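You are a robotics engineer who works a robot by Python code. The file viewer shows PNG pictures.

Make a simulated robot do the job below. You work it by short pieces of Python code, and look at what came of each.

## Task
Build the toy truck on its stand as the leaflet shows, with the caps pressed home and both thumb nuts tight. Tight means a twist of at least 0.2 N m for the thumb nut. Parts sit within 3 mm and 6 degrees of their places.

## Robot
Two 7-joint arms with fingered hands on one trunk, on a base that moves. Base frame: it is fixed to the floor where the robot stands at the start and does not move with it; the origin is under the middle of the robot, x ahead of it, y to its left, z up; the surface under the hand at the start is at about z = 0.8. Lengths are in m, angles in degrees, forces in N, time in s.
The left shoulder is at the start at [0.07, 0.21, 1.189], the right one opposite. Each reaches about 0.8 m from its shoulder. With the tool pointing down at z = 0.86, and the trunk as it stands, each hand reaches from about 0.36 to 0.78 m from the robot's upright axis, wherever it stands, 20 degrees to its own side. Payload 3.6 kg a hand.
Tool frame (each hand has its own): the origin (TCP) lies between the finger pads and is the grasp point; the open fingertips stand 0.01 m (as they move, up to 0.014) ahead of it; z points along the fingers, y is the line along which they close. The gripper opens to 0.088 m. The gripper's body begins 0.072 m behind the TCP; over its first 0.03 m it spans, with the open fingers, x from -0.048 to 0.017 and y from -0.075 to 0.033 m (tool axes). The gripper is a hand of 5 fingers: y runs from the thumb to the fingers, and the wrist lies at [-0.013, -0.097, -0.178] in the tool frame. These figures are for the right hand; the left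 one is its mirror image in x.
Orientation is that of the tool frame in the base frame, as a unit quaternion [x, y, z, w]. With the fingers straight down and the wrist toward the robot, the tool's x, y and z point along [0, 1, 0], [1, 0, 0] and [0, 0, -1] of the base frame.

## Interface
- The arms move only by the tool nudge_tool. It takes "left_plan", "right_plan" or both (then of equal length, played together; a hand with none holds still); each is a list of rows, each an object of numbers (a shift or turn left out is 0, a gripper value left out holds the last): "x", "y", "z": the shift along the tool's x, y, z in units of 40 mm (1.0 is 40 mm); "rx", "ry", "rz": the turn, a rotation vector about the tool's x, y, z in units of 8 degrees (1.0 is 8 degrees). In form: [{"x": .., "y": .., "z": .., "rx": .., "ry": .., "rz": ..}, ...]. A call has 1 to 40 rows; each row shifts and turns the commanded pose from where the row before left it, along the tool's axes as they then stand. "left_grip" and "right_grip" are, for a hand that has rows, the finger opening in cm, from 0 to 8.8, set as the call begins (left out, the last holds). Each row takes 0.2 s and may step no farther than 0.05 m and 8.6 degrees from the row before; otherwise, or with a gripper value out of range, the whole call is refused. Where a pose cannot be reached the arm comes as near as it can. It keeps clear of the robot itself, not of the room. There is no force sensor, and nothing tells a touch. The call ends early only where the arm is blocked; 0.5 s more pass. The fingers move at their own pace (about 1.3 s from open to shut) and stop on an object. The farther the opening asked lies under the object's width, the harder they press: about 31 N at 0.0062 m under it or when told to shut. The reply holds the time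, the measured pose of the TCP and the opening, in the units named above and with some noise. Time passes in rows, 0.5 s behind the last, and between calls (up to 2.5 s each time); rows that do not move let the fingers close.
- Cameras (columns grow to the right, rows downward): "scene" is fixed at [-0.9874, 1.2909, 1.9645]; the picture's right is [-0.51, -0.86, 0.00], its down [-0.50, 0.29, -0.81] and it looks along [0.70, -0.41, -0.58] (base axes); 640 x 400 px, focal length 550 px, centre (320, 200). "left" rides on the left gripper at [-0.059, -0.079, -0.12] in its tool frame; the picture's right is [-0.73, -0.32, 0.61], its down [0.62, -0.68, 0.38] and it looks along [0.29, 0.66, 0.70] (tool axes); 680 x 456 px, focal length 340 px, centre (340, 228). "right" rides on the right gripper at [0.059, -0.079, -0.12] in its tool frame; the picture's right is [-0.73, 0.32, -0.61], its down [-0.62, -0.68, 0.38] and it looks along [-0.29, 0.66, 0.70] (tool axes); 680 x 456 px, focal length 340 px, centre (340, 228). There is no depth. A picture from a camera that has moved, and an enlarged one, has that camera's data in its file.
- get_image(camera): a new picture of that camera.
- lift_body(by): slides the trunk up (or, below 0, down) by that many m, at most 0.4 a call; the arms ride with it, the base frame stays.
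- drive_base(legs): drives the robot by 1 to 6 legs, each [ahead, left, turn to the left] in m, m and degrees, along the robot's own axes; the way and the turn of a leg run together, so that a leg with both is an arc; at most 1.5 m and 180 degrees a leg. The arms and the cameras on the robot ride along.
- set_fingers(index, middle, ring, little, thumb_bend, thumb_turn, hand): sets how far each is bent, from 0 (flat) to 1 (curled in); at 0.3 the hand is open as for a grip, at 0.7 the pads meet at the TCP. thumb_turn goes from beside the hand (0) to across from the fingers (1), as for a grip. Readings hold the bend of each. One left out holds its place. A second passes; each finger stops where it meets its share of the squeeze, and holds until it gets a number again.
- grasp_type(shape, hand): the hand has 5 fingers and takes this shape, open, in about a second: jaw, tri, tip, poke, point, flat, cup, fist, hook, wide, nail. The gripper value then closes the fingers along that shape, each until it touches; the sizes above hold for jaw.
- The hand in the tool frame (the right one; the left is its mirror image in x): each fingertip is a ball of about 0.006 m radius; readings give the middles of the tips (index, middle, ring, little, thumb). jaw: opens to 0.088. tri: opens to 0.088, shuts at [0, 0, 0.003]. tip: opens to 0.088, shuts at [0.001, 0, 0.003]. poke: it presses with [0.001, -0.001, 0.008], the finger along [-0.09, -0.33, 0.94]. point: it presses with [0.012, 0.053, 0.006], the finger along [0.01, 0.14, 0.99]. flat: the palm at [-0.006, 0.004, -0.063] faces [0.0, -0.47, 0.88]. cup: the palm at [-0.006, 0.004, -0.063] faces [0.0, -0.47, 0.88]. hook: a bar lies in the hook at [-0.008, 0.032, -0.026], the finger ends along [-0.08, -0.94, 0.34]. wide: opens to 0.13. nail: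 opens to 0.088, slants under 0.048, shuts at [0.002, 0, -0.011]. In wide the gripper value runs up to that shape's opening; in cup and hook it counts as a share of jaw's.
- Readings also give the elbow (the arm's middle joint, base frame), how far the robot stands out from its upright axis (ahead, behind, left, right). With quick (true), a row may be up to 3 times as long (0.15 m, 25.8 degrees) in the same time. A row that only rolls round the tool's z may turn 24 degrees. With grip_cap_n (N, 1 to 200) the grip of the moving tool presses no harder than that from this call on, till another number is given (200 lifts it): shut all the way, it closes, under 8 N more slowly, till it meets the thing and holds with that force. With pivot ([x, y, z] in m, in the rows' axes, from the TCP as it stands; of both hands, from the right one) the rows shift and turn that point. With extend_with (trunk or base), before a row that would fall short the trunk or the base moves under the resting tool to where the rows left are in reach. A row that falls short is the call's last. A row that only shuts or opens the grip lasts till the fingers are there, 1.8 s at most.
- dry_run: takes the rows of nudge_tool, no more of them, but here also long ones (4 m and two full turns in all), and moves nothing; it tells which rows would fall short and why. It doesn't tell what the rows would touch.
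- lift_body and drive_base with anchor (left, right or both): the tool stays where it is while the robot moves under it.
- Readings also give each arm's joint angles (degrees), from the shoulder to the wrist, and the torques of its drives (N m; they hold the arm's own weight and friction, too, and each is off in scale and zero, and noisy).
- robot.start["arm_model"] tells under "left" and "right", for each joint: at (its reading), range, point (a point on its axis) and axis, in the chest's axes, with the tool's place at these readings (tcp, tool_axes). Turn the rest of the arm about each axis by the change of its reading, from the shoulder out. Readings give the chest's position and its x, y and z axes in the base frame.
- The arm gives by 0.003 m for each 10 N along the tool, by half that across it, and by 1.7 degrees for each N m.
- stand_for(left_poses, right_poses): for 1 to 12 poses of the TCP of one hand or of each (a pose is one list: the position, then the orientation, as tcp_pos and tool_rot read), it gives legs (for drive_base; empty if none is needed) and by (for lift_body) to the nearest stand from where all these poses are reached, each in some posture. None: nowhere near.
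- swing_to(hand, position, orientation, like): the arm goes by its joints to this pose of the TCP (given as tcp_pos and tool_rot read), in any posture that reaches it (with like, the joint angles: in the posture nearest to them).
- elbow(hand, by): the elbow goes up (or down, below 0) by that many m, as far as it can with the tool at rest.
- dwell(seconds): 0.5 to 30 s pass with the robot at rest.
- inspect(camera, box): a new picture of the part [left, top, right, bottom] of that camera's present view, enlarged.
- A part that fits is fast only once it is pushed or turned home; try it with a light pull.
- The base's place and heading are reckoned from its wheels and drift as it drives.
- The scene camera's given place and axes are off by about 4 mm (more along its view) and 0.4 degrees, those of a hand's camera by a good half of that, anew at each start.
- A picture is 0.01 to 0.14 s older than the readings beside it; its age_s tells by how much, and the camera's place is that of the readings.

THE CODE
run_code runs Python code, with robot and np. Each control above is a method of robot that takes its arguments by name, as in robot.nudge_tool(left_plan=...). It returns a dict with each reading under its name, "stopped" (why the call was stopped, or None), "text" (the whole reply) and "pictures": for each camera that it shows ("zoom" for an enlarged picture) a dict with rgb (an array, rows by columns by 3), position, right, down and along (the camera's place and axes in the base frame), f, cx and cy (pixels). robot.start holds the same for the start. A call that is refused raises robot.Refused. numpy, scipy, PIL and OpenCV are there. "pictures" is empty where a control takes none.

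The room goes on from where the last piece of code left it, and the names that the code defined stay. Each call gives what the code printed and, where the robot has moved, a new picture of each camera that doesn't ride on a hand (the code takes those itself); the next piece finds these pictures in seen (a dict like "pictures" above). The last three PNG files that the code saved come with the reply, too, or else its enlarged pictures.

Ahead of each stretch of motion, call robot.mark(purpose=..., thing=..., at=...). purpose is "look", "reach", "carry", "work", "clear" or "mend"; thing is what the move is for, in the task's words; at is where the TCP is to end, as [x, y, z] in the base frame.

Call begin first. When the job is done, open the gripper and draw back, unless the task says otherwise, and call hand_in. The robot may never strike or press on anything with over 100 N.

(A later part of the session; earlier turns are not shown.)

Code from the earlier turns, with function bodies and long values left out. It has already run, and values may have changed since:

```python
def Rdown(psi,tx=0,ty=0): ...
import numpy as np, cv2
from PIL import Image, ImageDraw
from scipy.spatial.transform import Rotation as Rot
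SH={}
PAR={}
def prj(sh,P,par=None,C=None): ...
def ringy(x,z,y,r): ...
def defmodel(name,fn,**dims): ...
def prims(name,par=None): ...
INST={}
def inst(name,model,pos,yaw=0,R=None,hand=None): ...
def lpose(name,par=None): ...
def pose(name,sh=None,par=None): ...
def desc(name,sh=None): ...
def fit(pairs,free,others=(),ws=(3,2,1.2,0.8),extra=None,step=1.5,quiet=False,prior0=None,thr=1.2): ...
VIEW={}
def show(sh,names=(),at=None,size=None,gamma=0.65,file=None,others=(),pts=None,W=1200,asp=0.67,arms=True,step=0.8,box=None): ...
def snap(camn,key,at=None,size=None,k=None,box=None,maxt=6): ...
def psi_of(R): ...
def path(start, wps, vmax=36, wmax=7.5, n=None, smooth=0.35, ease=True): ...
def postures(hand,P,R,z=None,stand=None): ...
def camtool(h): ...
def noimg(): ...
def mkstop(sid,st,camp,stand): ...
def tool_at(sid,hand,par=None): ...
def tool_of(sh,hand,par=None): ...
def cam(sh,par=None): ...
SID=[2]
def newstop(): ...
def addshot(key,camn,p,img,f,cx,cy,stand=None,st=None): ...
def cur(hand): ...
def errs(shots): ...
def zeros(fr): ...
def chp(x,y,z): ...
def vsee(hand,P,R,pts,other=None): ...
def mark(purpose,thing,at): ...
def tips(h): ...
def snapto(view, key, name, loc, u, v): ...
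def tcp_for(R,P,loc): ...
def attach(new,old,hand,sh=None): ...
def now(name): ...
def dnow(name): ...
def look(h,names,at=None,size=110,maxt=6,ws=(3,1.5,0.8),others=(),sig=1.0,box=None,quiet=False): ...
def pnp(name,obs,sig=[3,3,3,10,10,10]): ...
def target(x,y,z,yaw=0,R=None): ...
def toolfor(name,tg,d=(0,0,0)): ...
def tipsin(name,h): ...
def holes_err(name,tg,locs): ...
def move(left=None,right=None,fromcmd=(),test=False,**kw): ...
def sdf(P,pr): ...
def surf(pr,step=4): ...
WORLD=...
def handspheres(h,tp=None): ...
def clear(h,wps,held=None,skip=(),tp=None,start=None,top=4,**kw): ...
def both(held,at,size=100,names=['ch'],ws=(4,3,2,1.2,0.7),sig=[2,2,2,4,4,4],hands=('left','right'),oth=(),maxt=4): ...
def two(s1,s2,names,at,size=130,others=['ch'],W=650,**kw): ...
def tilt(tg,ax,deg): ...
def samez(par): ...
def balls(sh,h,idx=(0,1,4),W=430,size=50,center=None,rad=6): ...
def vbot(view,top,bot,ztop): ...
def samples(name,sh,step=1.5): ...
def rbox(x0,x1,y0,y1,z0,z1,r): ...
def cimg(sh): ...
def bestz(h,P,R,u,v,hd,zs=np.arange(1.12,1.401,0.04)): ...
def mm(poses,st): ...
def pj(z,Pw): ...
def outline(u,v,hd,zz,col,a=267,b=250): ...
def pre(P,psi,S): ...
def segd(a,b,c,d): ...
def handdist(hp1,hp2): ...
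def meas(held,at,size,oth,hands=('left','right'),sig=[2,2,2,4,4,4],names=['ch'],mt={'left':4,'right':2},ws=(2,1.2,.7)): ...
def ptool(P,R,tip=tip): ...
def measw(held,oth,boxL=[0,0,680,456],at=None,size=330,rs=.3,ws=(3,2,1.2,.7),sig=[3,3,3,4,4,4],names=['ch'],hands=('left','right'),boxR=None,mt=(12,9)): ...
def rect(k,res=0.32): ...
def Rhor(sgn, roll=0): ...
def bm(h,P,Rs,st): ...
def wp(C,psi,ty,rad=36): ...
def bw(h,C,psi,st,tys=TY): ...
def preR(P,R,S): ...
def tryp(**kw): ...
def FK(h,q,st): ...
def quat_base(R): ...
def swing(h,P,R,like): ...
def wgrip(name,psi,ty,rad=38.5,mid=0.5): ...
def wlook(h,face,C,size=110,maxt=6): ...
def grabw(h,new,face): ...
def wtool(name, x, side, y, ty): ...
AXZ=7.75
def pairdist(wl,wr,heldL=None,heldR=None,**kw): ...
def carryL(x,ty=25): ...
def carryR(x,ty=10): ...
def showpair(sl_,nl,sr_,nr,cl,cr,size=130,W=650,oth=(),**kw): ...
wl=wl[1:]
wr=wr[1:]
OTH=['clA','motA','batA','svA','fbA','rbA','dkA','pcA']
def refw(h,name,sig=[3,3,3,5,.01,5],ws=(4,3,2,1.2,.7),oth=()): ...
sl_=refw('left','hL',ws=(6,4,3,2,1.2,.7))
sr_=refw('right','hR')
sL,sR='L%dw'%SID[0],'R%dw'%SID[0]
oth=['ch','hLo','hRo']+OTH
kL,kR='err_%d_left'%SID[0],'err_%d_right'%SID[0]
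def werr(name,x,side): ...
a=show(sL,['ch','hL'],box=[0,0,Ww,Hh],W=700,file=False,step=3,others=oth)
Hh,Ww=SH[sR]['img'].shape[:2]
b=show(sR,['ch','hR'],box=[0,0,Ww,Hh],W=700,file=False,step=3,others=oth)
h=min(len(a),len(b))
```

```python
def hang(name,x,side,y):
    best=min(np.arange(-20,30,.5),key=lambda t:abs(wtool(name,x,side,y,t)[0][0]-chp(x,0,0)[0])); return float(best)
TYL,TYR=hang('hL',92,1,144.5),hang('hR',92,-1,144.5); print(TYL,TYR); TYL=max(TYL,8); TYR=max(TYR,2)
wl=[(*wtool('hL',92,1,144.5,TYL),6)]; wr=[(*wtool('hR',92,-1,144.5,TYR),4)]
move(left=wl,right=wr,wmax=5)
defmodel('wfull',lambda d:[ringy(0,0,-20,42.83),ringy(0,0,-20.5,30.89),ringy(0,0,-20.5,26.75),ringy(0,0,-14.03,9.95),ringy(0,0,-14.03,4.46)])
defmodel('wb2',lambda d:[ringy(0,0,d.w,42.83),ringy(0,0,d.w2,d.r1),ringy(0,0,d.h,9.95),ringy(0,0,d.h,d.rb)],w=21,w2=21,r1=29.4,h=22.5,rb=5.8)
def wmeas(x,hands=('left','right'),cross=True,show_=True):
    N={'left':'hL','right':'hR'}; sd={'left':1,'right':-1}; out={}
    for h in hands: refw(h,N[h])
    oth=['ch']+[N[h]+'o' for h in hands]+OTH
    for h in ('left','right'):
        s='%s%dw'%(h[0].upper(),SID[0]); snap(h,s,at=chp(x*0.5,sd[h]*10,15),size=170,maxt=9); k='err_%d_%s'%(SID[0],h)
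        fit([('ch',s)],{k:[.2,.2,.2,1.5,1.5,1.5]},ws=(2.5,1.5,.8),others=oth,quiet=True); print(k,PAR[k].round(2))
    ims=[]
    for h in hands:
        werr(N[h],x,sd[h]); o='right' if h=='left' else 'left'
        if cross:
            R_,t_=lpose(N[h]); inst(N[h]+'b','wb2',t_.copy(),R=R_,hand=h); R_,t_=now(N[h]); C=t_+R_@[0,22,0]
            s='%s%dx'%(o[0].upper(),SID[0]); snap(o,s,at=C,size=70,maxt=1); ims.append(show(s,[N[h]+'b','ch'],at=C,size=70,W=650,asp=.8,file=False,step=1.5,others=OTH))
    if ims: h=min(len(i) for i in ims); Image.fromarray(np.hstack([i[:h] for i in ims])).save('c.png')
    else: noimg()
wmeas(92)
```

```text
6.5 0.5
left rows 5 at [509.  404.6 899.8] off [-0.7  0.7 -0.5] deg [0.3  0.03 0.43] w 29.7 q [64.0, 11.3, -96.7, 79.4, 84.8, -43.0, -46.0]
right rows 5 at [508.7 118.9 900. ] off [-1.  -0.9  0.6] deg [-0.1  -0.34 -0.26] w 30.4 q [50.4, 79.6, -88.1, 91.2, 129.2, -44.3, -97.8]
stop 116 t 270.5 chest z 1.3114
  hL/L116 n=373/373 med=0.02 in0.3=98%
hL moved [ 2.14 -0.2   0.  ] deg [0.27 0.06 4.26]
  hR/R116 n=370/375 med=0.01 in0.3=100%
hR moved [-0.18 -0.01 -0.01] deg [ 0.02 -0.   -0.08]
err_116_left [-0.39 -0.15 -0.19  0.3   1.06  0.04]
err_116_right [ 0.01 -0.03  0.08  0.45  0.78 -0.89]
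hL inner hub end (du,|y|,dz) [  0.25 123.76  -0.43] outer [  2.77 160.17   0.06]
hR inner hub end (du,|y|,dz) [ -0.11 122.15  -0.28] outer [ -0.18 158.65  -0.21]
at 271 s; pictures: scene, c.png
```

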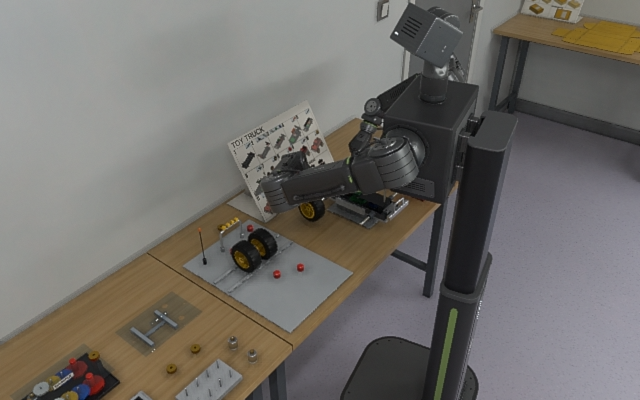

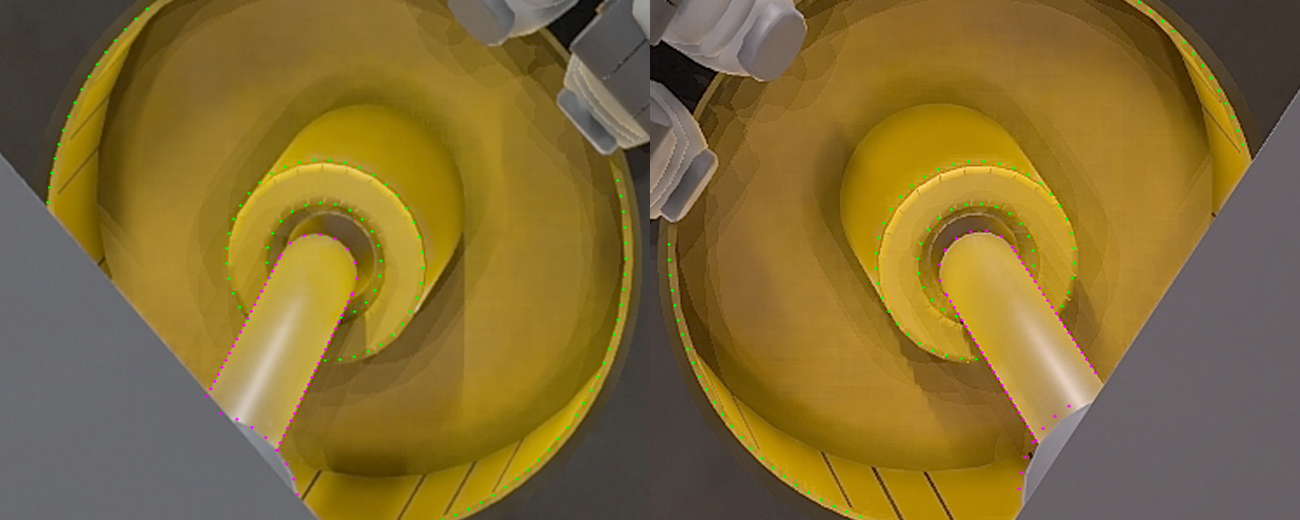

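```python
def wins(x,ys,vs,hands=('left','right'),**kw):
    a={}
    for h,n,sd,ty in (('left','hL',1,TYL),('right','hR',-1,TYR)):
        if h in hands: a[h]=[(*wtool(n,x,sd,y,ty),v) for y,v in zip(ys,vs)]
    return move(**a,**kw)
wins(92,[144,130],[2,4],ease=False,smooth=0.1,wmax=2.5)
wmeas(92)
```

```text
left rows 6 at [509.7 388.  901.5] off [ 2.1 -1.8  1.5] deg [0.17 0.2  0.08] w 29.3 q [64.6, 9.7, -98.4, 79.8, 81.3, -40.1, -37.9]
right rows 6 at [509.3 133.2 899. ] off [-0.2 -1.  -0.4] deg [0.02 0.42 0.39] w 29.6 q [50.9, 78.5, -88.0, 92.2, 127.2, -44.4, -94.8]
stop 117 t 272.2 chest z 1.3112
  hL/L117 n=375/378 med=0.02 in0.3=98%
hL moved [-0.86 -0.1   0.02] deg [ 0.08 -0.   -0.24]
  hR/R117 n=373/376 med=0.01 in0.3=100%
hR moved [ 0.21 -0.42  0.04] deg [-0.06 -0.   -0.61]
err_117_left [ 0.07 -0.02 -0.08 -0.92 -0.43 -0.43]
err_117_right [ 0.07  0.04 -0.02  0.34  0.06  0.49]
hL inner hub end (du,|y|,dz) [  0.27 105.57   0.86] outer [  0.11 142.06   1.04]
hR inner hub end (du,|y|,dz) [ -0.77 108.83   0.11] outer [ -0.15 145.32   0.03]
at 272 s; pictures: scene, c.png
```

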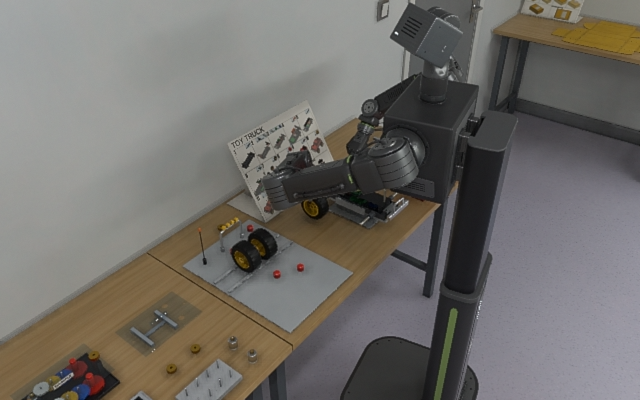

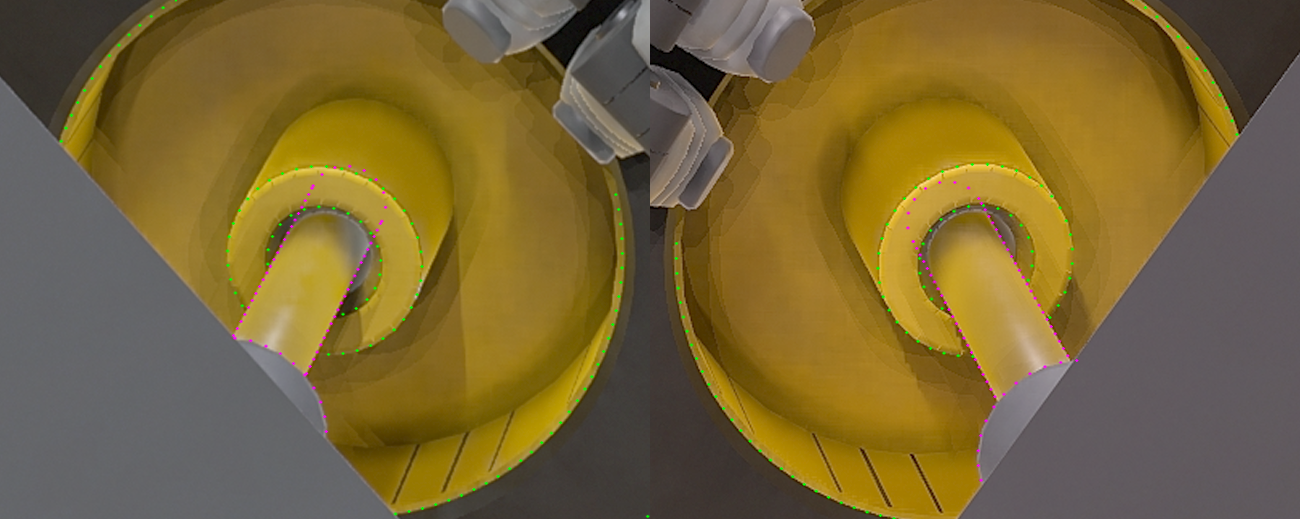

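```python
clear('left',[wtool('hL',92,1,94,TYL)],top=2); clear('right',[wtool('hR',92,-1,94,TYR)],top=2)
wins(92,[93.3],[7])
wmeas(92,cross=False)
showpair('L%d'%SID[0],['hL','ch'],'R%d'%SID[0],['hR','ch'],now('hL')[1]+[0,15,0],now('hR')[1]-[0,15,0],size=110,oth=['hLo','hRo'])
```

```text
clear: hand-ch 20.1 @3/3 [-8.0, 22.0, 3.0]; hand-dkA 29.7 @3/3 [-8.0, 32.0, -14.0]
clear: hand-ch 20.2 @6/6 [-6.0, 23.0, 3.0]; hand-dkA 31.3 @6/6 [-6.0, 31.0, -10.0]
left rows 7 at [508.4 353.8 901.1] off [-0.1  0.8  1. ] deg [-0.06  0.13 -0.19] w 29.3 q [63.7, 4.2, -98.1, 75.5, 80.1, -40.3, -36.8]
right rows 7 at [509.4 170.7 899.8] off [-0.4 -0.7  0.5] deg [-0.06  0.02 -0.04] w 29.5 q [51.8, 76.3, -88.5, 96.9, 120.6, -39.9, -85.3]
stop 118 t 274.0 chest z 1.3113
  hL/L118 n=371/381 med=0.02 in0.3=98%
hL moved [ 0.37 -0.37 -0.02] deg [ 0.3  -0.    0.04]
  hR/R118 n=360/370 med=0.01 in0.3=99%
hR moved [ 0.32 -0.49 -0.01] deg [ 0.42 -0.    0.23]
err_118_left [ 0.09 -0.09 -0.06  0.16 -0.36 -0.89]
err_118_right [ 0.03  0.03 -0.02  0.36  0.36 -0.57]
hL inner hub end (du,|y|,dz) [ 0.33 71.64  0.08] outer [  0.49 108.14   0.29]
hR inner hub end (du,|y|,dz) [-0.32 71.66 -0.27] outer [ -0.51 108.16   0.01]
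at 274 s; pictures: scene, none.png, c.png
```

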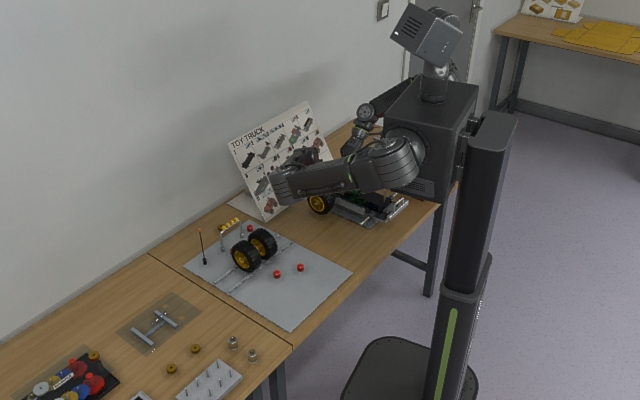

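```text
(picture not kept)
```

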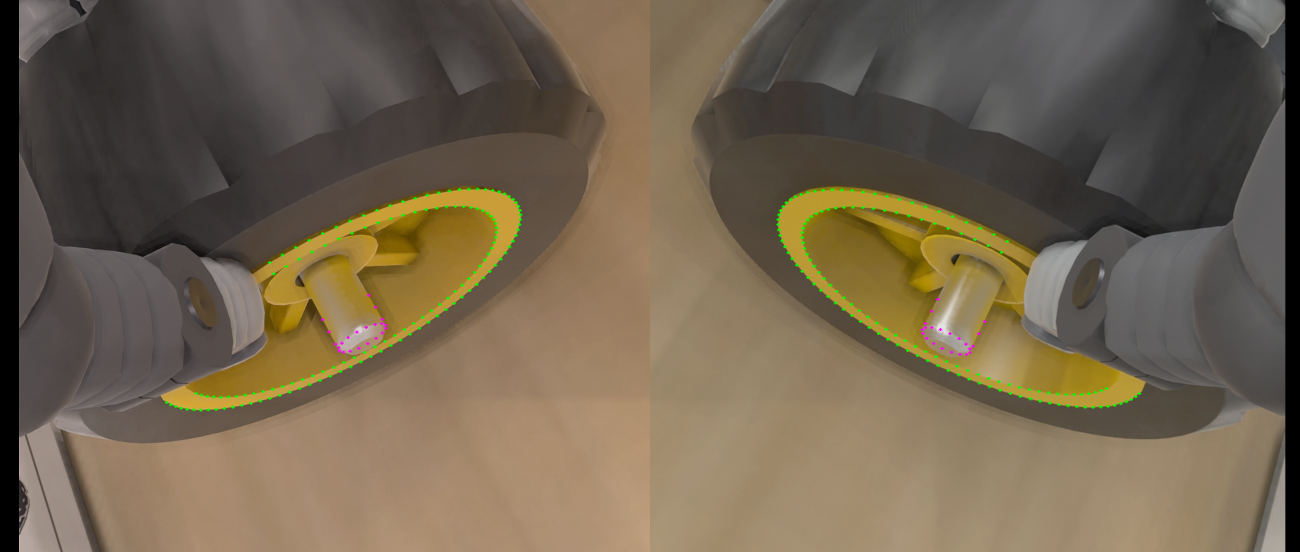

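```python
for n_,o in (('wRL','hL'),('wRR','hR')):
    R_,t_=now(o); inst(n_,'wobs',t_.copy(),R=R_); inst(n_+'f','wface',t_.copy(),R=R_); WORLD.append(n_)
mark('clear','wheels',cur('right')[1]+[0,0,60])
move(left=[],right=[],lg=56,rg=56,n=0)
# the rack was measured before the stand was corrected: refit from the same pictures
fit([('f1','R110w'),('f2','R110w')],{'pose_f1':[4,4,2,1,.01,1],'pose_f2':[4,4,2,1,.01,1]},ws=(4,3,2,1.2,.7),others=['f1','f2'],quiet=True); fit([('f4','L112')],{'pose_f4':[4,4,3,1,.01,1]},ws=(4,3,2,1.2,.7),others=['f4'],quiet=True)
print(desc('f1'),desc('f2'),desc('f4'),sep='\n')
t2=pose('f2')[1].copy(); t3=(t2+pose('f4')[1])/2; inst('w2','wobs',t2); inst('w3','wobs',t3); inst('f3','wface',t3.copy())
PRg,RRg=wgrip('w2',90,0,39.5); PLg,RLg=wgrip('w3',90,-45,39.5); print(postures('left',PLg,RLg))
Rl,tl=cur('left'); Rr_,tr_=cur('right')
wr=[(tr_+[0,0,45],Rr_,22),(np.array([490,290,1005.]),Rdown(90,0,2)),(PRg+[0,-30,70],RRg),(PRg+[0,0,35],RRg,20),(PRg,RRg,14)]
wl=[(tl+[0,0,45],Rl,22),(np.array([505,600,1000.]),Rdown(-55,-15,15)),(np.array([520,800,990.]),Rdown(10,-30)),(np.array([510,850,975.]),Rdown(45,-20,-30))]
clear('left',wl,skip=['table'],wmax=8); clear('right',wr,skip=['table'],wmax=8); print(pairdist(wl,wr,wmax=8)); print(tryp(left=wl,right=wr,wmax=8)); noimg()
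```

```text
left rows 1 at [508.4 353.3 901.3] off [-0.2 -0.2  1.1] deg [-0.2   0.07  0.04] w 56.8 q [63.7, 4.1, -98.1, 75.5, 80.1, -40.2, -36.8]
right rows 1 at [509.6 171.4 899.3] off [-0.1  0.3 -0. ] deg [0.11 0.03 0.01] w 55.0 q [51.7, 76.3, -88.5, 96.9, 120.7, -39.9, -85.3]
stop 119 t 275.7 chest z 1.3113
f1: [517.9  570.99 855.44]  rx -0.11 ry 0.00 yaw 0.02
f2: [517.86 643.79 855.32]  rx -0.07 ry 0.00 yaw 0.02
f4: [517.83 790.27 856.4 ]  rx 0.08 ry -0.00 yaw 0.06
m22 q[-11, -1, -12, 105, -47, -59, 117] el[102, 618, 1004]
      m22 q[-11, -1, -12, 105, 133, 59, -63] el[102, 618, 1004]
clear: hand-wRL 5.2 @1/69 [0.0, -35.0, 3.0]; hand-dkA 23.0 @1/69 [-7.0, 34.0, 4.0]; hand-ch 23.5 @1/69 [-7.0, 34.0, 4.0]; hand-rbA 37.6 @1/69 [7.0, 34.0, 4.0]
clear: hand-wRR 6.2 @1/66 [0.0, -36.0, 3.0]; hand-w2 6.8 @64/66 [-6.0, 34.0, 4.0]; hand-w3 8.9 @66/66 [-6.0, 38.0, -11.0]; hand-ch 22.7 @1/66 [-6.0, 34.0, 4.0]
[76, 76, 80, 88, 95, 102, 108, 112, 113, 114, 114, 114, 112, 111, 110, 108, 110, 107, 108, 109, 117, 124, 129]
OK n=23
at 276 s; pictures: scene, none.png
```

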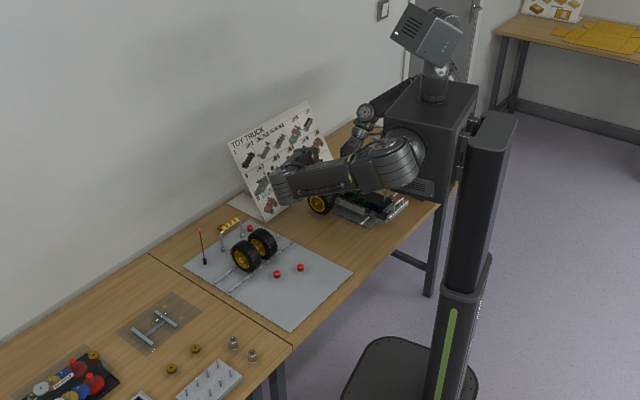

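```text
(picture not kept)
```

```python
mark('reach','wheels',PRg)
move(left=wl,right=wr,wmax=8)
sr_=wlook('right','f2',t2+[0,-20,0]); fit([('f2',sr_)],{'err_%d_right'%SID[0]:[.1,.1,.1,2,2,2]},ws=(3,2,1.2,.7),others=['f2']); print(PAR['err_%d_right'%SID[0]]); tipsin('f2','right')
w=[(PLg+[-14,0,46],RLg),(PLg,RLg,12)]
show(sr_,['f2'],at=t2+[0,-10,10],size=130,W=600,asp=.9,file='c',step=2)
```

```text
left rows 23 at [508.8 848.9 973.6] off [-1.2 -1.1 -1.4] deg [ 0.2  -0.28  0.14] w 56.5 q [-1.3, 56.1, -22.1, 111.3, -6.8, -40.5, 98.8]
right rows 23 at [520.1 645.6 894.2] off [ 2.2  1.4 -0.6] deg [-0.15 -0.06 -0.31] w 54.7 q [61.4, 4.3, -91.5, 63.8, 79.1, -39.4, -22.7]
stop 120 t 281.5 chest z 1.3113
  f2/R120 n=312/314 med=0.02 in0.3=96%
[-0.0262 -0.     -0.0288 -0.0656 -0.3116 -0.7752]
right tips tool [[6.8, 34.0, 3.5], [-5.8, 33.8, 3.6], [-20.9, -6.0, -47.0], [0.0, -35.6, 2.8]] bend [0.44, 0.45, 0.95, 0.96, 0.46, 1.0]
tips in f2 [[-4.5, 35.5, 34.6], [8.1, 35.3, 34.5], [1.9, -34.1, 35.4]]
at 282 s; pictures: scene, c.png
```

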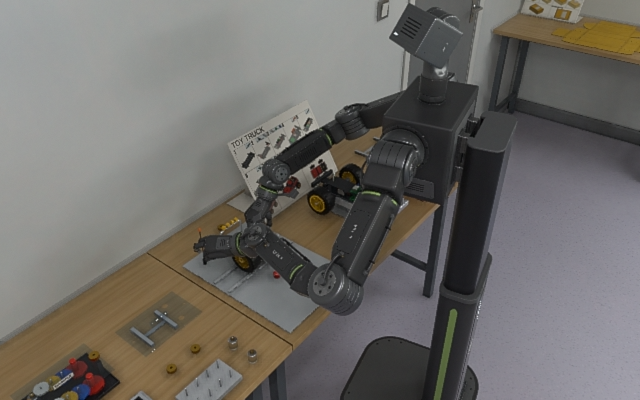

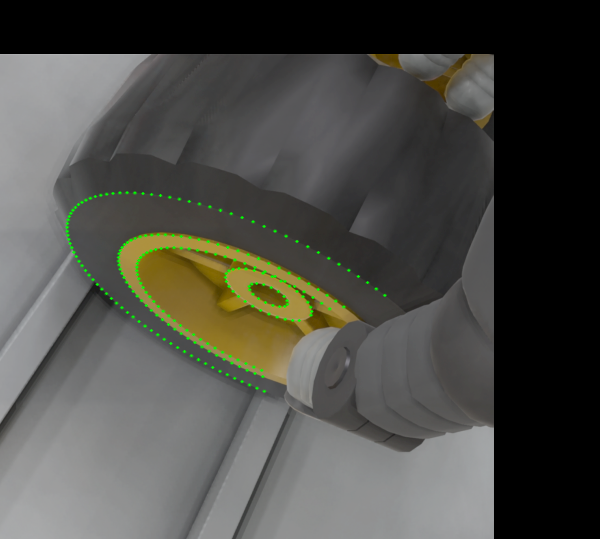

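```python
move(right=[],rg=0,cap=26,n=0)
grabw('right','hR','f2'); WORLD.remove('w2')
TYR=hang('hR',-92,-1,146); print(TYR); print(postures('right',*wtool('hR',-92,-1,146,TYR))); print(postures('right',*wtool('hR',-92,-1,94,TYR)))
Rc,tc=cur('right'); P1,R1=wtool('hR',-92,-1,146,TYR); P2,_=wtool('hR',-92,-1,158,TYR)
wr=[(tc+[0,0,30],Rc,16),(tc+[-20,-50,110],Rc),(np.array([430,340,1030.]),R1),(np.array([390,170,1030.]),R1),(P2+[8,-5,55],R1),(P1,R1,14)]
Rl,tl=cur('left')
wl=[(tl+[-5,-15,-3],Rdown(55,-15,-33),2.5),(PLg+[-14,10,52],RLg,18),(PLg,RLg,10)]
clear('left',wl,skip=['table'],wmax=8); clear('right',wr,held='hRo',skip=['table'],wmax=8); print(pairdist(wl,wr,None,'hRo',wmax=8)); print(tryp(left=wl,right=wr,wmax=8)); noimg()
```

```text
right rows 1 at [520.1 645.6 894.2] off [0.1 0.2 0.8] deg [-0.04 -0.    0.03] w 32.2 q [61.4, 4.3, -91.5, 63.8, 79.1, -39.5, -22.7]
stop 121 t 283.4 chest z 1.3113
  hR/R121 n=370/376 med=0.01 in0.3=98%
hR: [518.39 644.34 856.33] rx 0.27 ry -0.00 yaw -0.98
right tips tool [[7.0, 24.0, 3.0], [-7.7, 23.5, 3.5], [-21.0, -5.8, -52.0], [0.2, -24.7, 2.1]] bend [0.54, 0.54, 0.99, 1.0, 0.55, 1.0]
tips in hR [[-5.6, 25.3, 34.7], [9.1, 25.0, 34.2], [1.8, -23.3, 36.0]]
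2.5
m4 q[92, 21, 143, 119, -86, -73, 142] el[410, 87, 1297]
      m10 q[-54, 42, 30, 119, 87, -71, -90] el[-30, -4, 1163]
      m4 q[92, 21, 143, 119, 94, 73, -38] el[410, 87, 1297]
      m10 q[-54, 42, 30, 119, -93, 71, 90] el[-30, -4, 1163]
      m12 q[158, 76, 132, 119, -7, 17, 32] el[167, -90, 1351]
      m24 q[55, 101, -114, 119, 128, -25, -109] el[98, -93, 1319]
      m9 q[-56, 120, -29, 119, -125, -27, 159] el[261, -59, 1369]
      m24 q[-35, 107, -39, 119, 13, 17, 14] el[191, -85, 1358]
m1 q[90, 11, 146, 126, -77, -75, 141] el[429, 141, 1289]
      m13 q[-53, 46, 21, 126, 82, -63, -80] el[-17, -15, 1165]
      m6 q[155, 81, 140, 126, 130, -10, -104] el[162, -93, 1326]
      m1 q[90, 11, 146, 126, 103, 75, -39] el[429, 141, 1289]
      m13 q[-53, 46, 21, 126, -98, 63, 100] el[-17, -15, 1165]
      m6 q[155, 81, 140, 126, -50, 10, 76] el[162, -93, 1326]
      m18 q[-25, 99, -40, 126, 130, -10, -104] el[162, -93, 1326]
      m11 q[-55, 113, -20, 126, -125, -11, 158] el[234, -74, 1352]
      m18 q[-41, 103, -28, 126, -17, 7, 46] el[186, -88, 1336]
clear: hand-w3 6.6 @60/60 [-7.0, 34.0, 4.0]; hand-capB 64.3 @60/60 [33.0, 13.0, -32.0]
clear: hRo-ch 5.4 @76/78 ; hand-w3 14.2 @1/78 [8.0, 34.0, -14.0]; hand-ch 24.9 @78/78 [7.0, 24.0, 3.0]; hRo-w3 29.7 @1/78 
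[129, 125, 128, 123, 123, 135, 159, 183, 208, 232, 254, 276, 297, 310, 325, 340, 357, 373, 390, 408, 423, 426, 422, 417, 414, 412]
OK n=26
at 283 s; pictures: scene, none.png
```

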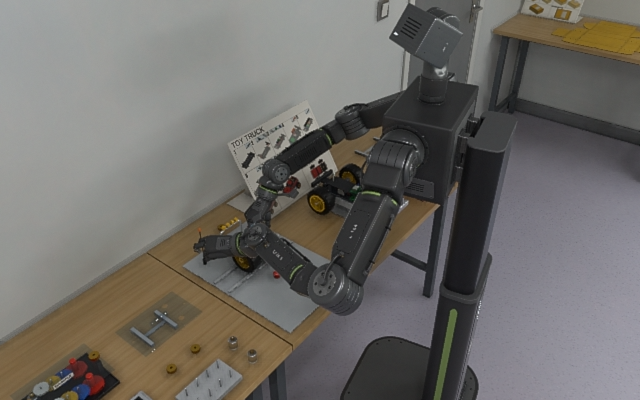

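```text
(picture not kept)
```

```python
mark('carry','wheels',wtool('hR',-92,-1,93.8,TYR)[0])
move(left=wl,right=wr,wmax=8)
sl_=wlook('left','f3',t3+[0,-20,0]); fit([('f3',sl_)],{'pose_f3':[3,3,3,1,.01,1]},ws=(3,2,1.2,.7),others=['f3']); print(desc('f3')); tipsin('f3','left')
refw('right','hR'); s='R%dw'%SID[0]; snap('right',s,at=chp(-70,-20,15),size=170,maxt=9); k='err_%d_right'%SID[0]
fit([('ch',s)],{k:[.2,.2,.2,1.5,1.5,1.5]},ws=(2.5,1.5,.8),others=['ch','hRo','wRL','wRR']+OTH); print(PAR[k].round(2)); werr('hR',-92,-1)
showpair(sl_,['f3'],s,['hR','ch'],t3+[0,-10,10],chp(-80,-50,10),size=160,oth=['hRo']+OTH)
```

```text
left rows 26 at [490.  717.5 884.8] off [ 0.1 -0.   1. ] deg [ 0.26  0.14 -0.25] w 56.5 q [-5.8, 12.1, -23.5, 105.4, -41.6, -69.4, 126.7]
right rows 26 at [327.7 115.4 897.1] off [ 0.8 -2.5 -2.3] deg [-0.06  0.07  0.2 ] w 30.5 q [65.9, 101.8, -123.3, 120.1, 122.8, -26.8, -104.4]
stop 122 t 289.8 chest z 1.309
  f3/L122 n=308/314 med=0.02 in0.3=99%
f3: [518.83 716.86 856.08]  rx 0.00 ry -0.00 yaw 0.36
left tips tool [[-6.9, 33.6, 3.8], [6.9, 33.6, 4.0], [21.2, -5.7, -47.4], [0.5, -35.3, 2.1]] bend [0.44, 0.45, 0.95, 0.96, 0.45, 0.99]
tips in f3 [[-20.9, 34.3, 31.0], [-30.6, 34.5, 21.1], [-28.1, -34.5, 26.7]]
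  hR/R122 n=361/369 med=0.02 in0.3=99%
hR moved [-1.02 -0.36  0.29] deg [ 0.53 -0.   -2.48]
  ch/R122w n=660/679 med=0.08 in0.3=89%
[ 0.04  0.   -0.07  0.2   0.47 -0.55]
hR inner hub end (du,|y|,dz) [  1.02 125.92  -3.33] outer [  2.66 162.39  -2.92]
at 290 s; pictures: scene, c.png
```

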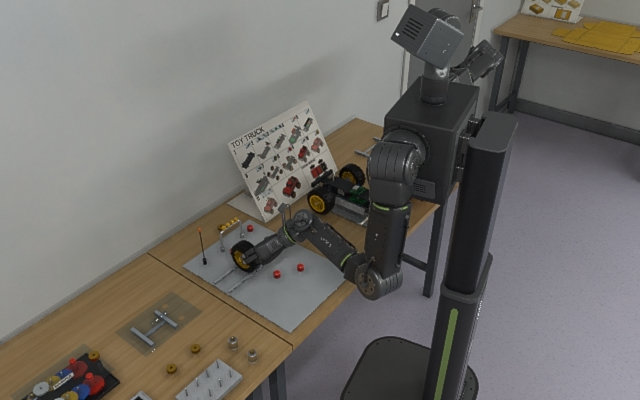

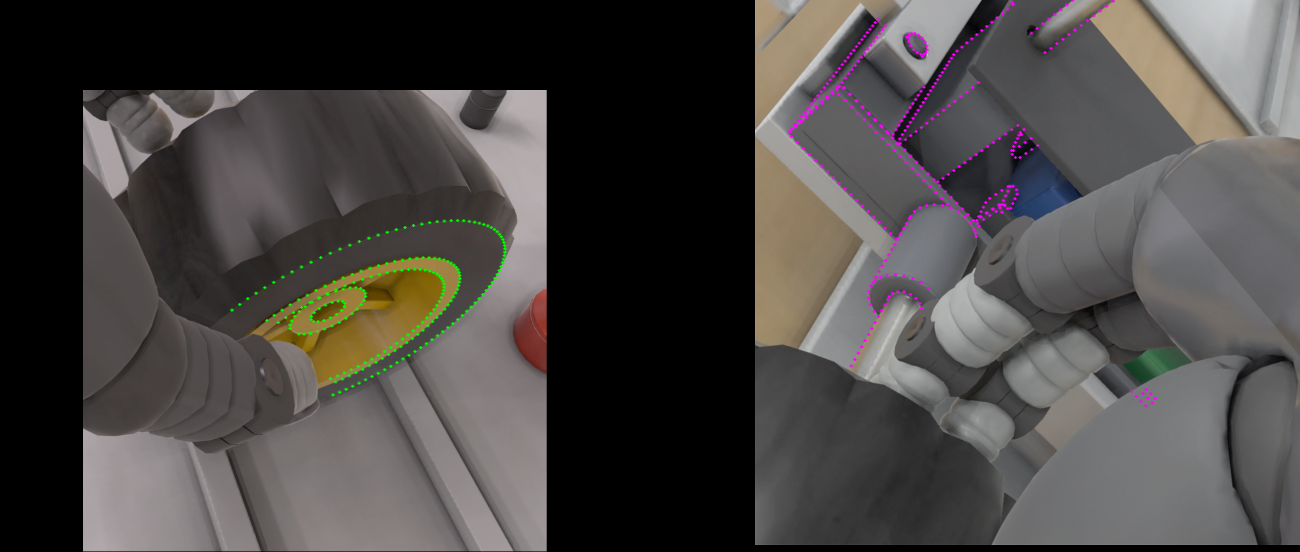

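```python
move(left=[],right=[(*wtool('hR',-92,-1,144.5,TYR),3)],lg=0,cap=26,hold=4)
grabw('left','hL','f3'); WORLD.remove('w3')
for ty in (0,7,15): print(ty,postures('left',*wtool('hL',-92,1,146,ty)))
TYL=7
Rc,tc=cur('left'); P1,R1=wtool('hL',-92,1,149,TYL); P2,_=wtool('hL',-92,1,160,TYL)
wl=[(tc+[-2,0,25],Rc,14),(tc+[5,0,60],Rdown(80,-5,-42)),(np.array([510,660,960.]),Rdown(0,-30)),(np.array([360,490,945.]),Rdown(-80,0,10)),(P2+[0,0,12],R1),(P1,R1,12)]
clear('left',wl,held='hLo',skip=['table'],wmax=8); print(tryp(left=wl,wmax=8)); noimg()
```

```text
left rows 6 at [489.8 717.2 884.8] off [-0.2 -0.3 -0. ] deg [0.   0.02 0.  ] w 30.9 q [-5.8, 12.0, -23.5, 105.4, -41.6, -69.5, 126.7]
right rows 6 at [326.9 119.4 899.7] off [1.  0.  0.1] deg [ 0.35 -0.23 -0.07] w 31.0 q [66.4, 102.9, -124.3, 121.0, 125.0, -25.2, -105.2]
stop 123 t 291.5 chest z 1.309
  hL/L123 n=366/372 med=0.02 in0.3=97%
hL: [518.84 715.52 856.39] rx 0.96 ry -0.02 yaw 0.86
left tips tool [[-8.1, 23.0, 3.0], [6.9, 21.5, 3.4], [21.3, -6.1, -50.5], [0.3, -25.9, 2.6]] bend [0.55, 0.55, 0.98, 0.99, 0.55, 1.0]
tips in hL [[-20.7, 25.5, 31.6], [-31.1, 24.1, 20.8], [-27.9, -23.3, 26.6]]
0 m28 q[68, 20, -115, 116, 52, -37, 6] el[400, 711, 1186]
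      m15 q[31, 24, -76, 116, -131, 65, 157] el[286, 727, 1062]
      m18 q[81, 12, -129, 116, -136, 25, -154] el[428, 674, 1244]
7 m24 q[71, 18, -121, 120, 34, -37, 22] el[408, 703, 1199]
      m13 q[28, 25, -78, 120, -141, 64, 158] el[273, 735, 1057]
      m14 q[71, 18, -121, 120, -146, 37, -158] el[408, 703, 1199]
15 m20 q[69, 18, -123, 124, 18, -44, 29] el[402, 704, 1185]
      m11 q[25, 27, -79, 124, -153, 62, 159] el[255, 742, 1051]
      m6 q[59, 23, -113, 124, -158, 48, -165] el[374, 727, 1148]
clear: hLo-ch 9.0 @87/87 ; hand-ch 27.6 @87/87 [7.0, 22.0, 3.0]; hLo-capD 32.7 @1/87 ; hLo-capB 45.2 @1/87 
OK n=29
at 292 s; pictures: scene, none.png
```

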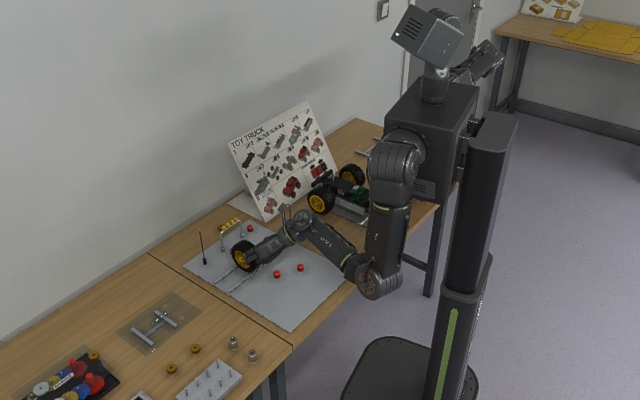

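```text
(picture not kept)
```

```python
mark('carry','wheels',wtool('hL',-92,1,93.8,TYL)[0])
move(left=wl,wmax=8)
OTH=OTH+['wRL','wRR']
refw('left','hL',ws=(6,4,3,2,1.2,.7))
wmeas(-92)
```

```text
left rows 29 at [323.3 408.3 902.8] off [ 0.8 -0.6  1.1] deg [-0.26 -0.08  0.45] w 29.1 q [47.3, 26.9, -96.2, 120.3, 40.9, -52.0, -6.5]
stop 124 t 297.9 chest z 1.3082
  hL/L124 n=361/363 med=0.02 in0.3=98%
hL moved [ 0.16 -0.15  0.21] deg [0.59 0.01 0.8 ]
  hL/L124 n=361/363 med=0.02 in0.3=98%
hL moved [0. 0. 0.] deg [-0. -0. -0.]
  hR/R124 n=375/378 med=0.01 in0.3=100%
hR moved [-0.04 -0.01  0.01] deg [ 0.16 -0.    0.05]
err_124_left [ 0.05 -0.05 -0.13 -0.21  0.36 -0.05]
err_124_right [ 0.04 -0.04  0.06 -0.25  0.28 -0.29]
hL inner hub end (du,|y|,dz) [  0.71 126.32   0.64] outer [  0.97 162.82   0.94]
hR inner hub end (du,|y|,dz) [  1.11 121.43  -0.26] outer [  1.07 157.93  -0.41]
at 298 s; pictures: scene, c.png
```

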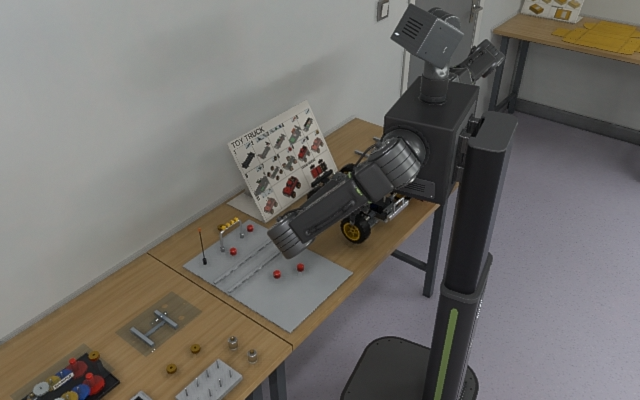

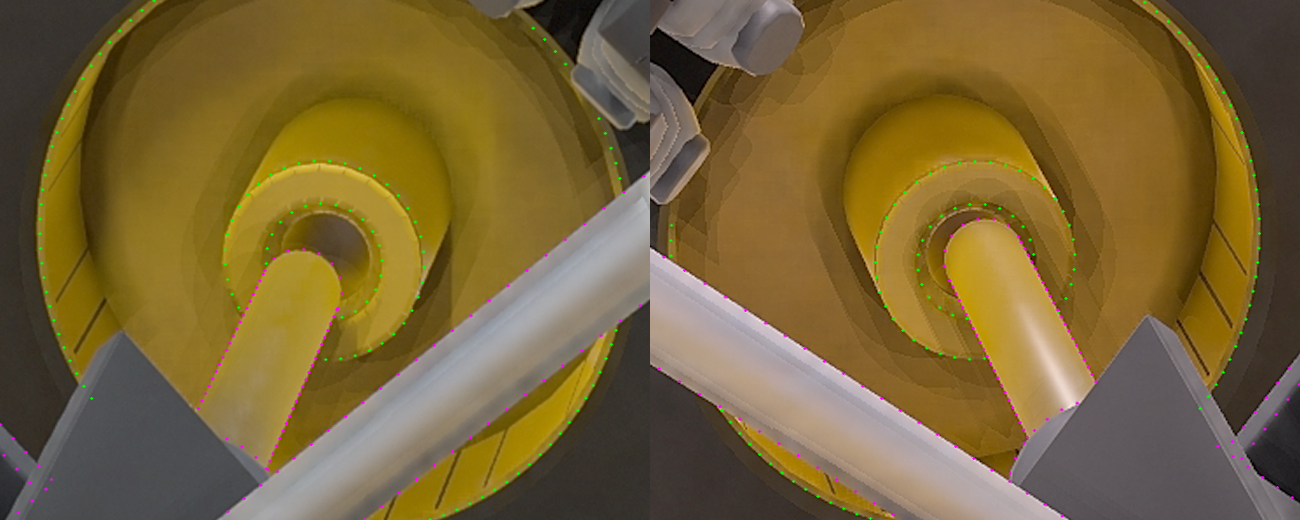

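```python
move(left=[(*wtool('hL',-92,1,144,TYL),2.5),(*wtool('hL',-92,1,130,TYL),4)],right=[(*wtool('hR',-92,-1,143.7,TYR),0.6),(*wtool('hR',-92,-1,130,TYR),4)],ease=False,smooth=0.1,wmax=2.5)
wmeas(-92)
```

```text
left rows 6 at [323.  389.4 901. ] off [ 0.7 -0.8 -1. ] deg [-0.3   0.05 -0.34] w 29.1 q [46.8, 23.6, -96.6, 118.2, 40.0, -52.0, -5.0]
right rows 6 at [324.7 134.5 900.1] off [-1.1  0.7  0.5] deg [-0.4  -0.17  0.01] w 30.9 q [63.4, 101.2, -122.4, 123.6, 118.8, -21.8, -98.1]
stop 125 t 299.7 chest z 1.3095
  hL/L125 n=381/382 med=0.02 in0.3=100%
hL moved [-1.05 -0.15  0.  ] deg [-0.38 -0.02 -3.58]
  hR/R125 n=368/369 med=0.01 in0.3=100%
hR moved [-0.43 -0.07 -0.01] deg [-0.19 -0.    1.23]
err_125_left [ 0.08 -0.   -0.09 -0.42  0.2   0.28]
err_125_right [-0.02  0.01  0.   -0.42  0.24 -0.23]
hL inner hub end (du,|y|,dz) [  0.47 106.94  -0.44] outer [ -1.49 143.38  -1.1 ]
hR inner hub end (du,|y|,dz) [ -0.52 106.89   0.21] outer [ -1.3  143.38   0.32]
at 300 s; pictures: scene, c.png
```

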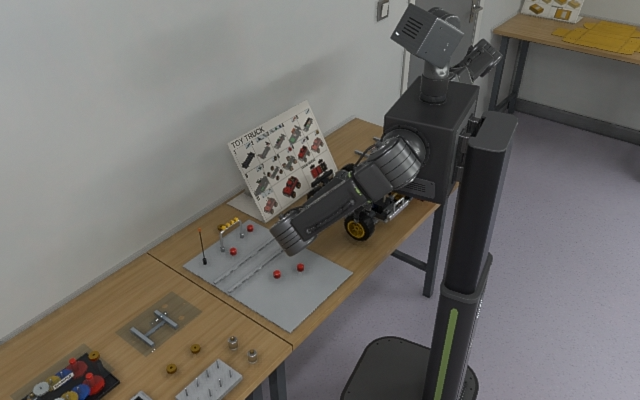

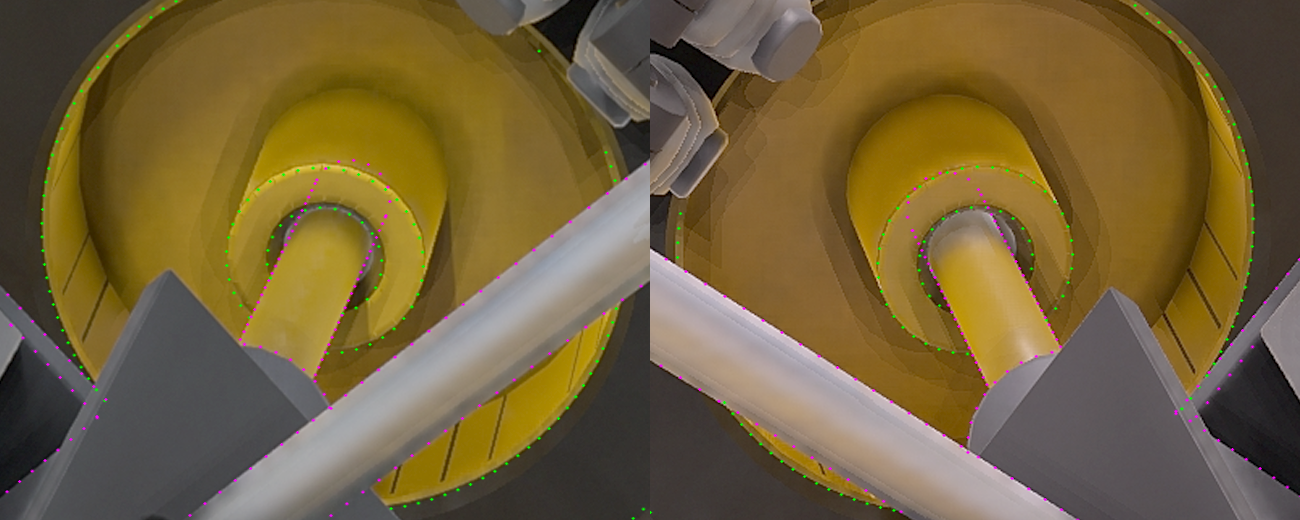

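```python
wins(-92,[122,93.3],[4,7])
wmeas(-92,cross=False)
showpair('L%d'%SID[0],['hL'],'R%d'%SID[0],['hR'],now('hL')[1]+[0,15,0],now('hR')[1]-[0,15,0],size=110)
```

```text
left rows 8 at [324.3 353.4 902. ] off [ 1.1  0.4 -0.1] deg [0.34 0.1  0.55] w 28.7 q [47.4, 15.8, -96.9, 113.3, 41.4, -54.9, -5.4]
right rows 8 at [326.  169.6 900.8] off [ 0.6 -1.1  1.2] deg [0.16 0.28 0.08] w 30.8 q [59.8, 96.6, -118.9, 127.1, 105.7, -18.6, -82.3]
stop 126 t 301.8 chest z 1.3095
  hL/L126 n=364/376 med=0.02 in0.3=99%
hL moved [-0.75 -0.27 -0.03] deg [0.32 0.01 1.96]
  hR/R126 n=365/372 med=0.01 in0.3=99%
hR moved [ 0.65 -0.12  0.08] deg [ 0.14 -0.    0.13]
err_126_left [-0.   -0.01 -0.04 -0.22  0.14  0.72]
err_126_right [0.02 0.03 0.02 0.08 0.17 0.25]
hL inner hub end (du,|y|,dz) [-0.49 71.94  0.24] outer [  0.4  108.43   0.8 ]
hR inner hub end (du,|y|,dz) [-0.15 71.77  1.36] outer [ -0.17 108.27   1.33]
at 302 s; pictures: scene, none.png, c.png
```

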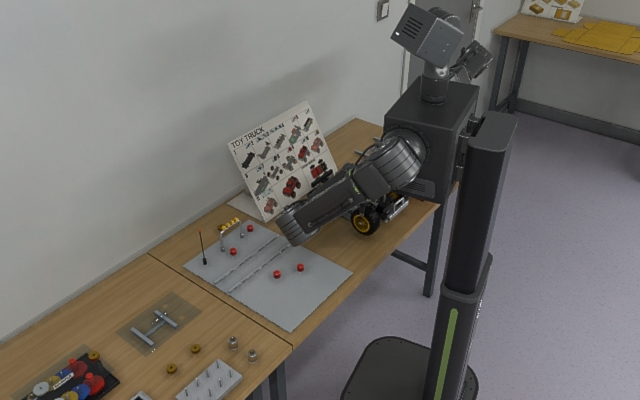

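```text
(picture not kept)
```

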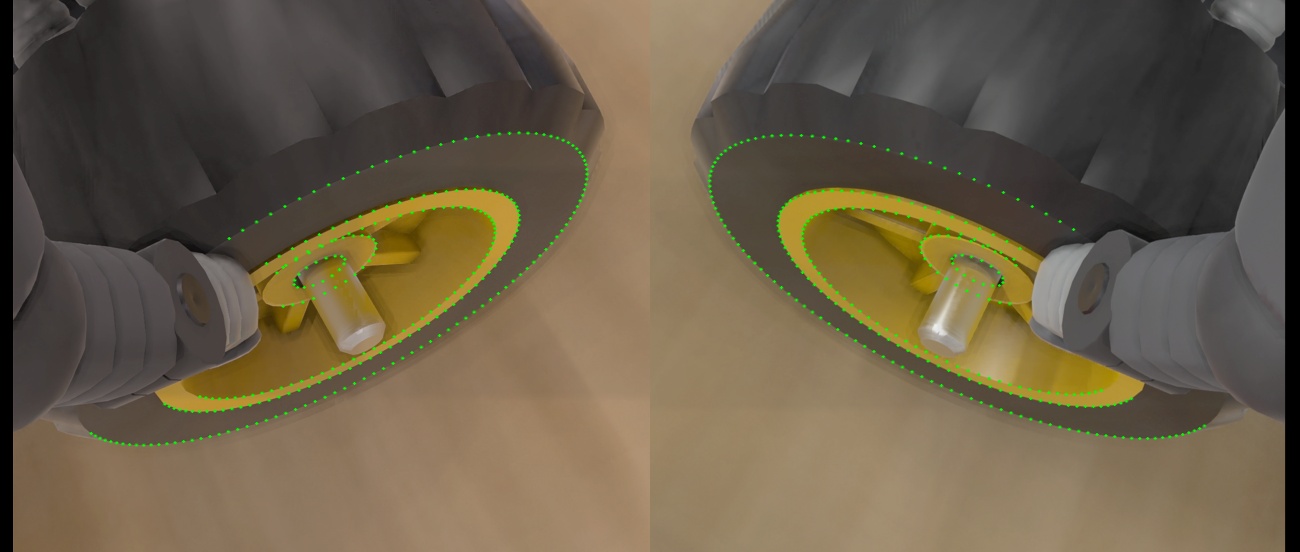

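```python
for n_,o in (('wFL','hL'),('wFR','hR')):
    R_,t_=now(o); inst(n_,'wobs',t_.copy(),R=R_); inst(n_+'f','wface',t_.copy(),R=R_); WORLD.append(n_)
mark('clear','wheels',cur('right')[1]+[0,0,60])
move(left=[],right=[],lg=54,rg=54,n=0)
for h,sd in (('left',1),('right',-1)):
    s='%s%dw'%(h[0].upper(),SID[0]); snap(h,s,at=chp(-46,sd*10,15),size=170,maxt=9); k='err_%d_%s'%(SID[0],h)
    fit([('ch',s)],{k:[.3,.3,.3,1.5,1.5,1.5]},ws=(2.5,1.5,.8),others=['ch','wFL','wFR']+OTH); print(k,PAR[k].round(2))
    n_='wFLf' if sd>0 else 'wFRf'; R_,t_=pose(n_); s=wlook(h,n_,t_+R_@[0,-20,0]); fit([(n_,s)],{'pose_'+n_:[2,2,2,3,.01,3]},ws=(2,1.2,.7),others=[n_],quiet=True); werr(n_,-92,sd)
OTH+=['wFL','wFR']
BC=np.array([335,-130,850.]); out=[]
for k in SH:
    try:
        if 'img' not in SH[k]: continue
        uv=prj(k,np.array([BC]))[0]; h,w=SH[k]['img'].shape[:2]; C=cam(k)[1]; d=np.linalg.norm(C-BC)
        if 20<uv[0]<w-20 and 20<uv[1]<h-20 and (BC-C)@cam(k)[0][:,2]>0: out.append((round(float(SH[k]['f']/d),2),k,int(d),C.round().astype(int).tolist()))
    except Exception as e: pass
print(sorted(out,reverse=True)[:24]); noimg()
```

```text
left rows 1 at [324.3 353.2 902.2] off [ 0.2 -0.3 -0.5] deg [-0.07 -0.06  0.01] w 53.3 q [47.4, 15.8, -96.9, 113.3, 41.3, -54.8, -5.4]
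right rows 1 at [326.2 169.8 900.6] off [ 0.2  0.1 -0.5] deg [ 0.02 -0.05 -0.  ] w 53.2 q [59.8, 96.5, -118.9, 127.0, 105.9, -18.5, -82.6]
stop 127 t 303.4 chest z 1.3096
  ch/L127w n=208/249 med=0.03 in0.3=93%
err_127_left [-0.03 -0.01 -0.01 -0.24  0.07  0.56]
wFLf inner hub end (du,|y|,dz) [-0.81 71.93  0.13] outer [ -0.04 108.42  -0.06]
  ch/R127w n=219/263 med=0.06 in0.3=96%
err_127_right [0.02 0.04 0.02 0.1  0.13 0.23]
wFRf inner hub end (du,|y|,dz) [-0.33 71.83  0.06] outer [ -0.22 108.33   0.03]
[(1.81, 'L105w', 562, [361, 397, 1045]), (1.5, 'L86', 566, [360, 309, 1207]), (1.22, 'R84_', 279, [307, -335, 1038]), (1.22, 'R77_', 279, [305, -332, 1041]), (1.22, 'R74_', 279, [306, -332, 1041]), (1.22, 'R73_', 279, [306, -332, 1041]), (1.22, 'R72_', 279, [306, -332, 1040]), (1.21, 'Rp2_', 280, [306, -333, 1041]), (1.21, 'Rp1_', 280, [306, -334, 1041]), (1.21, 'R83_', 282, [306, -335, 1042]), (1.21, 'R81_', 280, [305, -334, 1040]), (1.21, 'R69_', 281, [306, -335, 1041]), (1.21, 'R67_', 281, [307, -334, 1042]), (0.91, 'R97_', 372, [305, -336, 1159]), (0.91, 'R96_', 372, [305, -336, 1159]), (0.91, 'R94_', 372, [306, -336, 1159]), (0.91, 'R106_', 371, [305, -335, 1158]), (0.81, 'Sm2', 2177, [-435, 1572, 1968]), (0.67, 'L98_', 510, [362, 346, 1035]), (0.61, 'L27_', 557, [240, 401, 993]), (0.61, 'L26_', 555, [240, 397, 996]), (0.6, 'L86_', 566, [360, 309, 1207]), (0.59, 'L28_', 571, [239, 403, 1034]), (0.58, 'L127w_', 589, [254, 430, 1016])]
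at 303 s; pictures: scene, none.png
```

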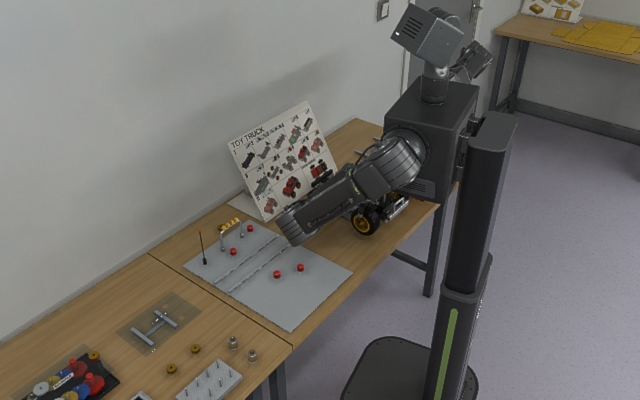

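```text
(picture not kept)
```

```python
def tile(ims,nc,file='c.png'):
    H=max(len(i) for i in ims); W=max(i.shape[1] for i in ims); ims=[np.pad(i,((0,H-len(i)),(0,W-i.shape[1]),(0,0))) for i in ims]
    while len(ims)%nc: ims.append(np.zeros_like(ims[0]))
    Image.fromarray(np.vstack([np.hstack(ims[i:i+nc]) for i in range(0,len(ims),nc)])).save(file); return W,H
show('L86',[],at=np.array([335,-100,850.]),size=330,W=1100,asp=.85,file='c')
show('L105w',[],at=np.array([335,-100,850.]),size=300,W=1000,asp=.7,file='d')
show('R97_',[],box=[0,150,480,456],W=1200,file='e')
```

```text
at 303 s; pictures: c.png, d.png, e.png
```

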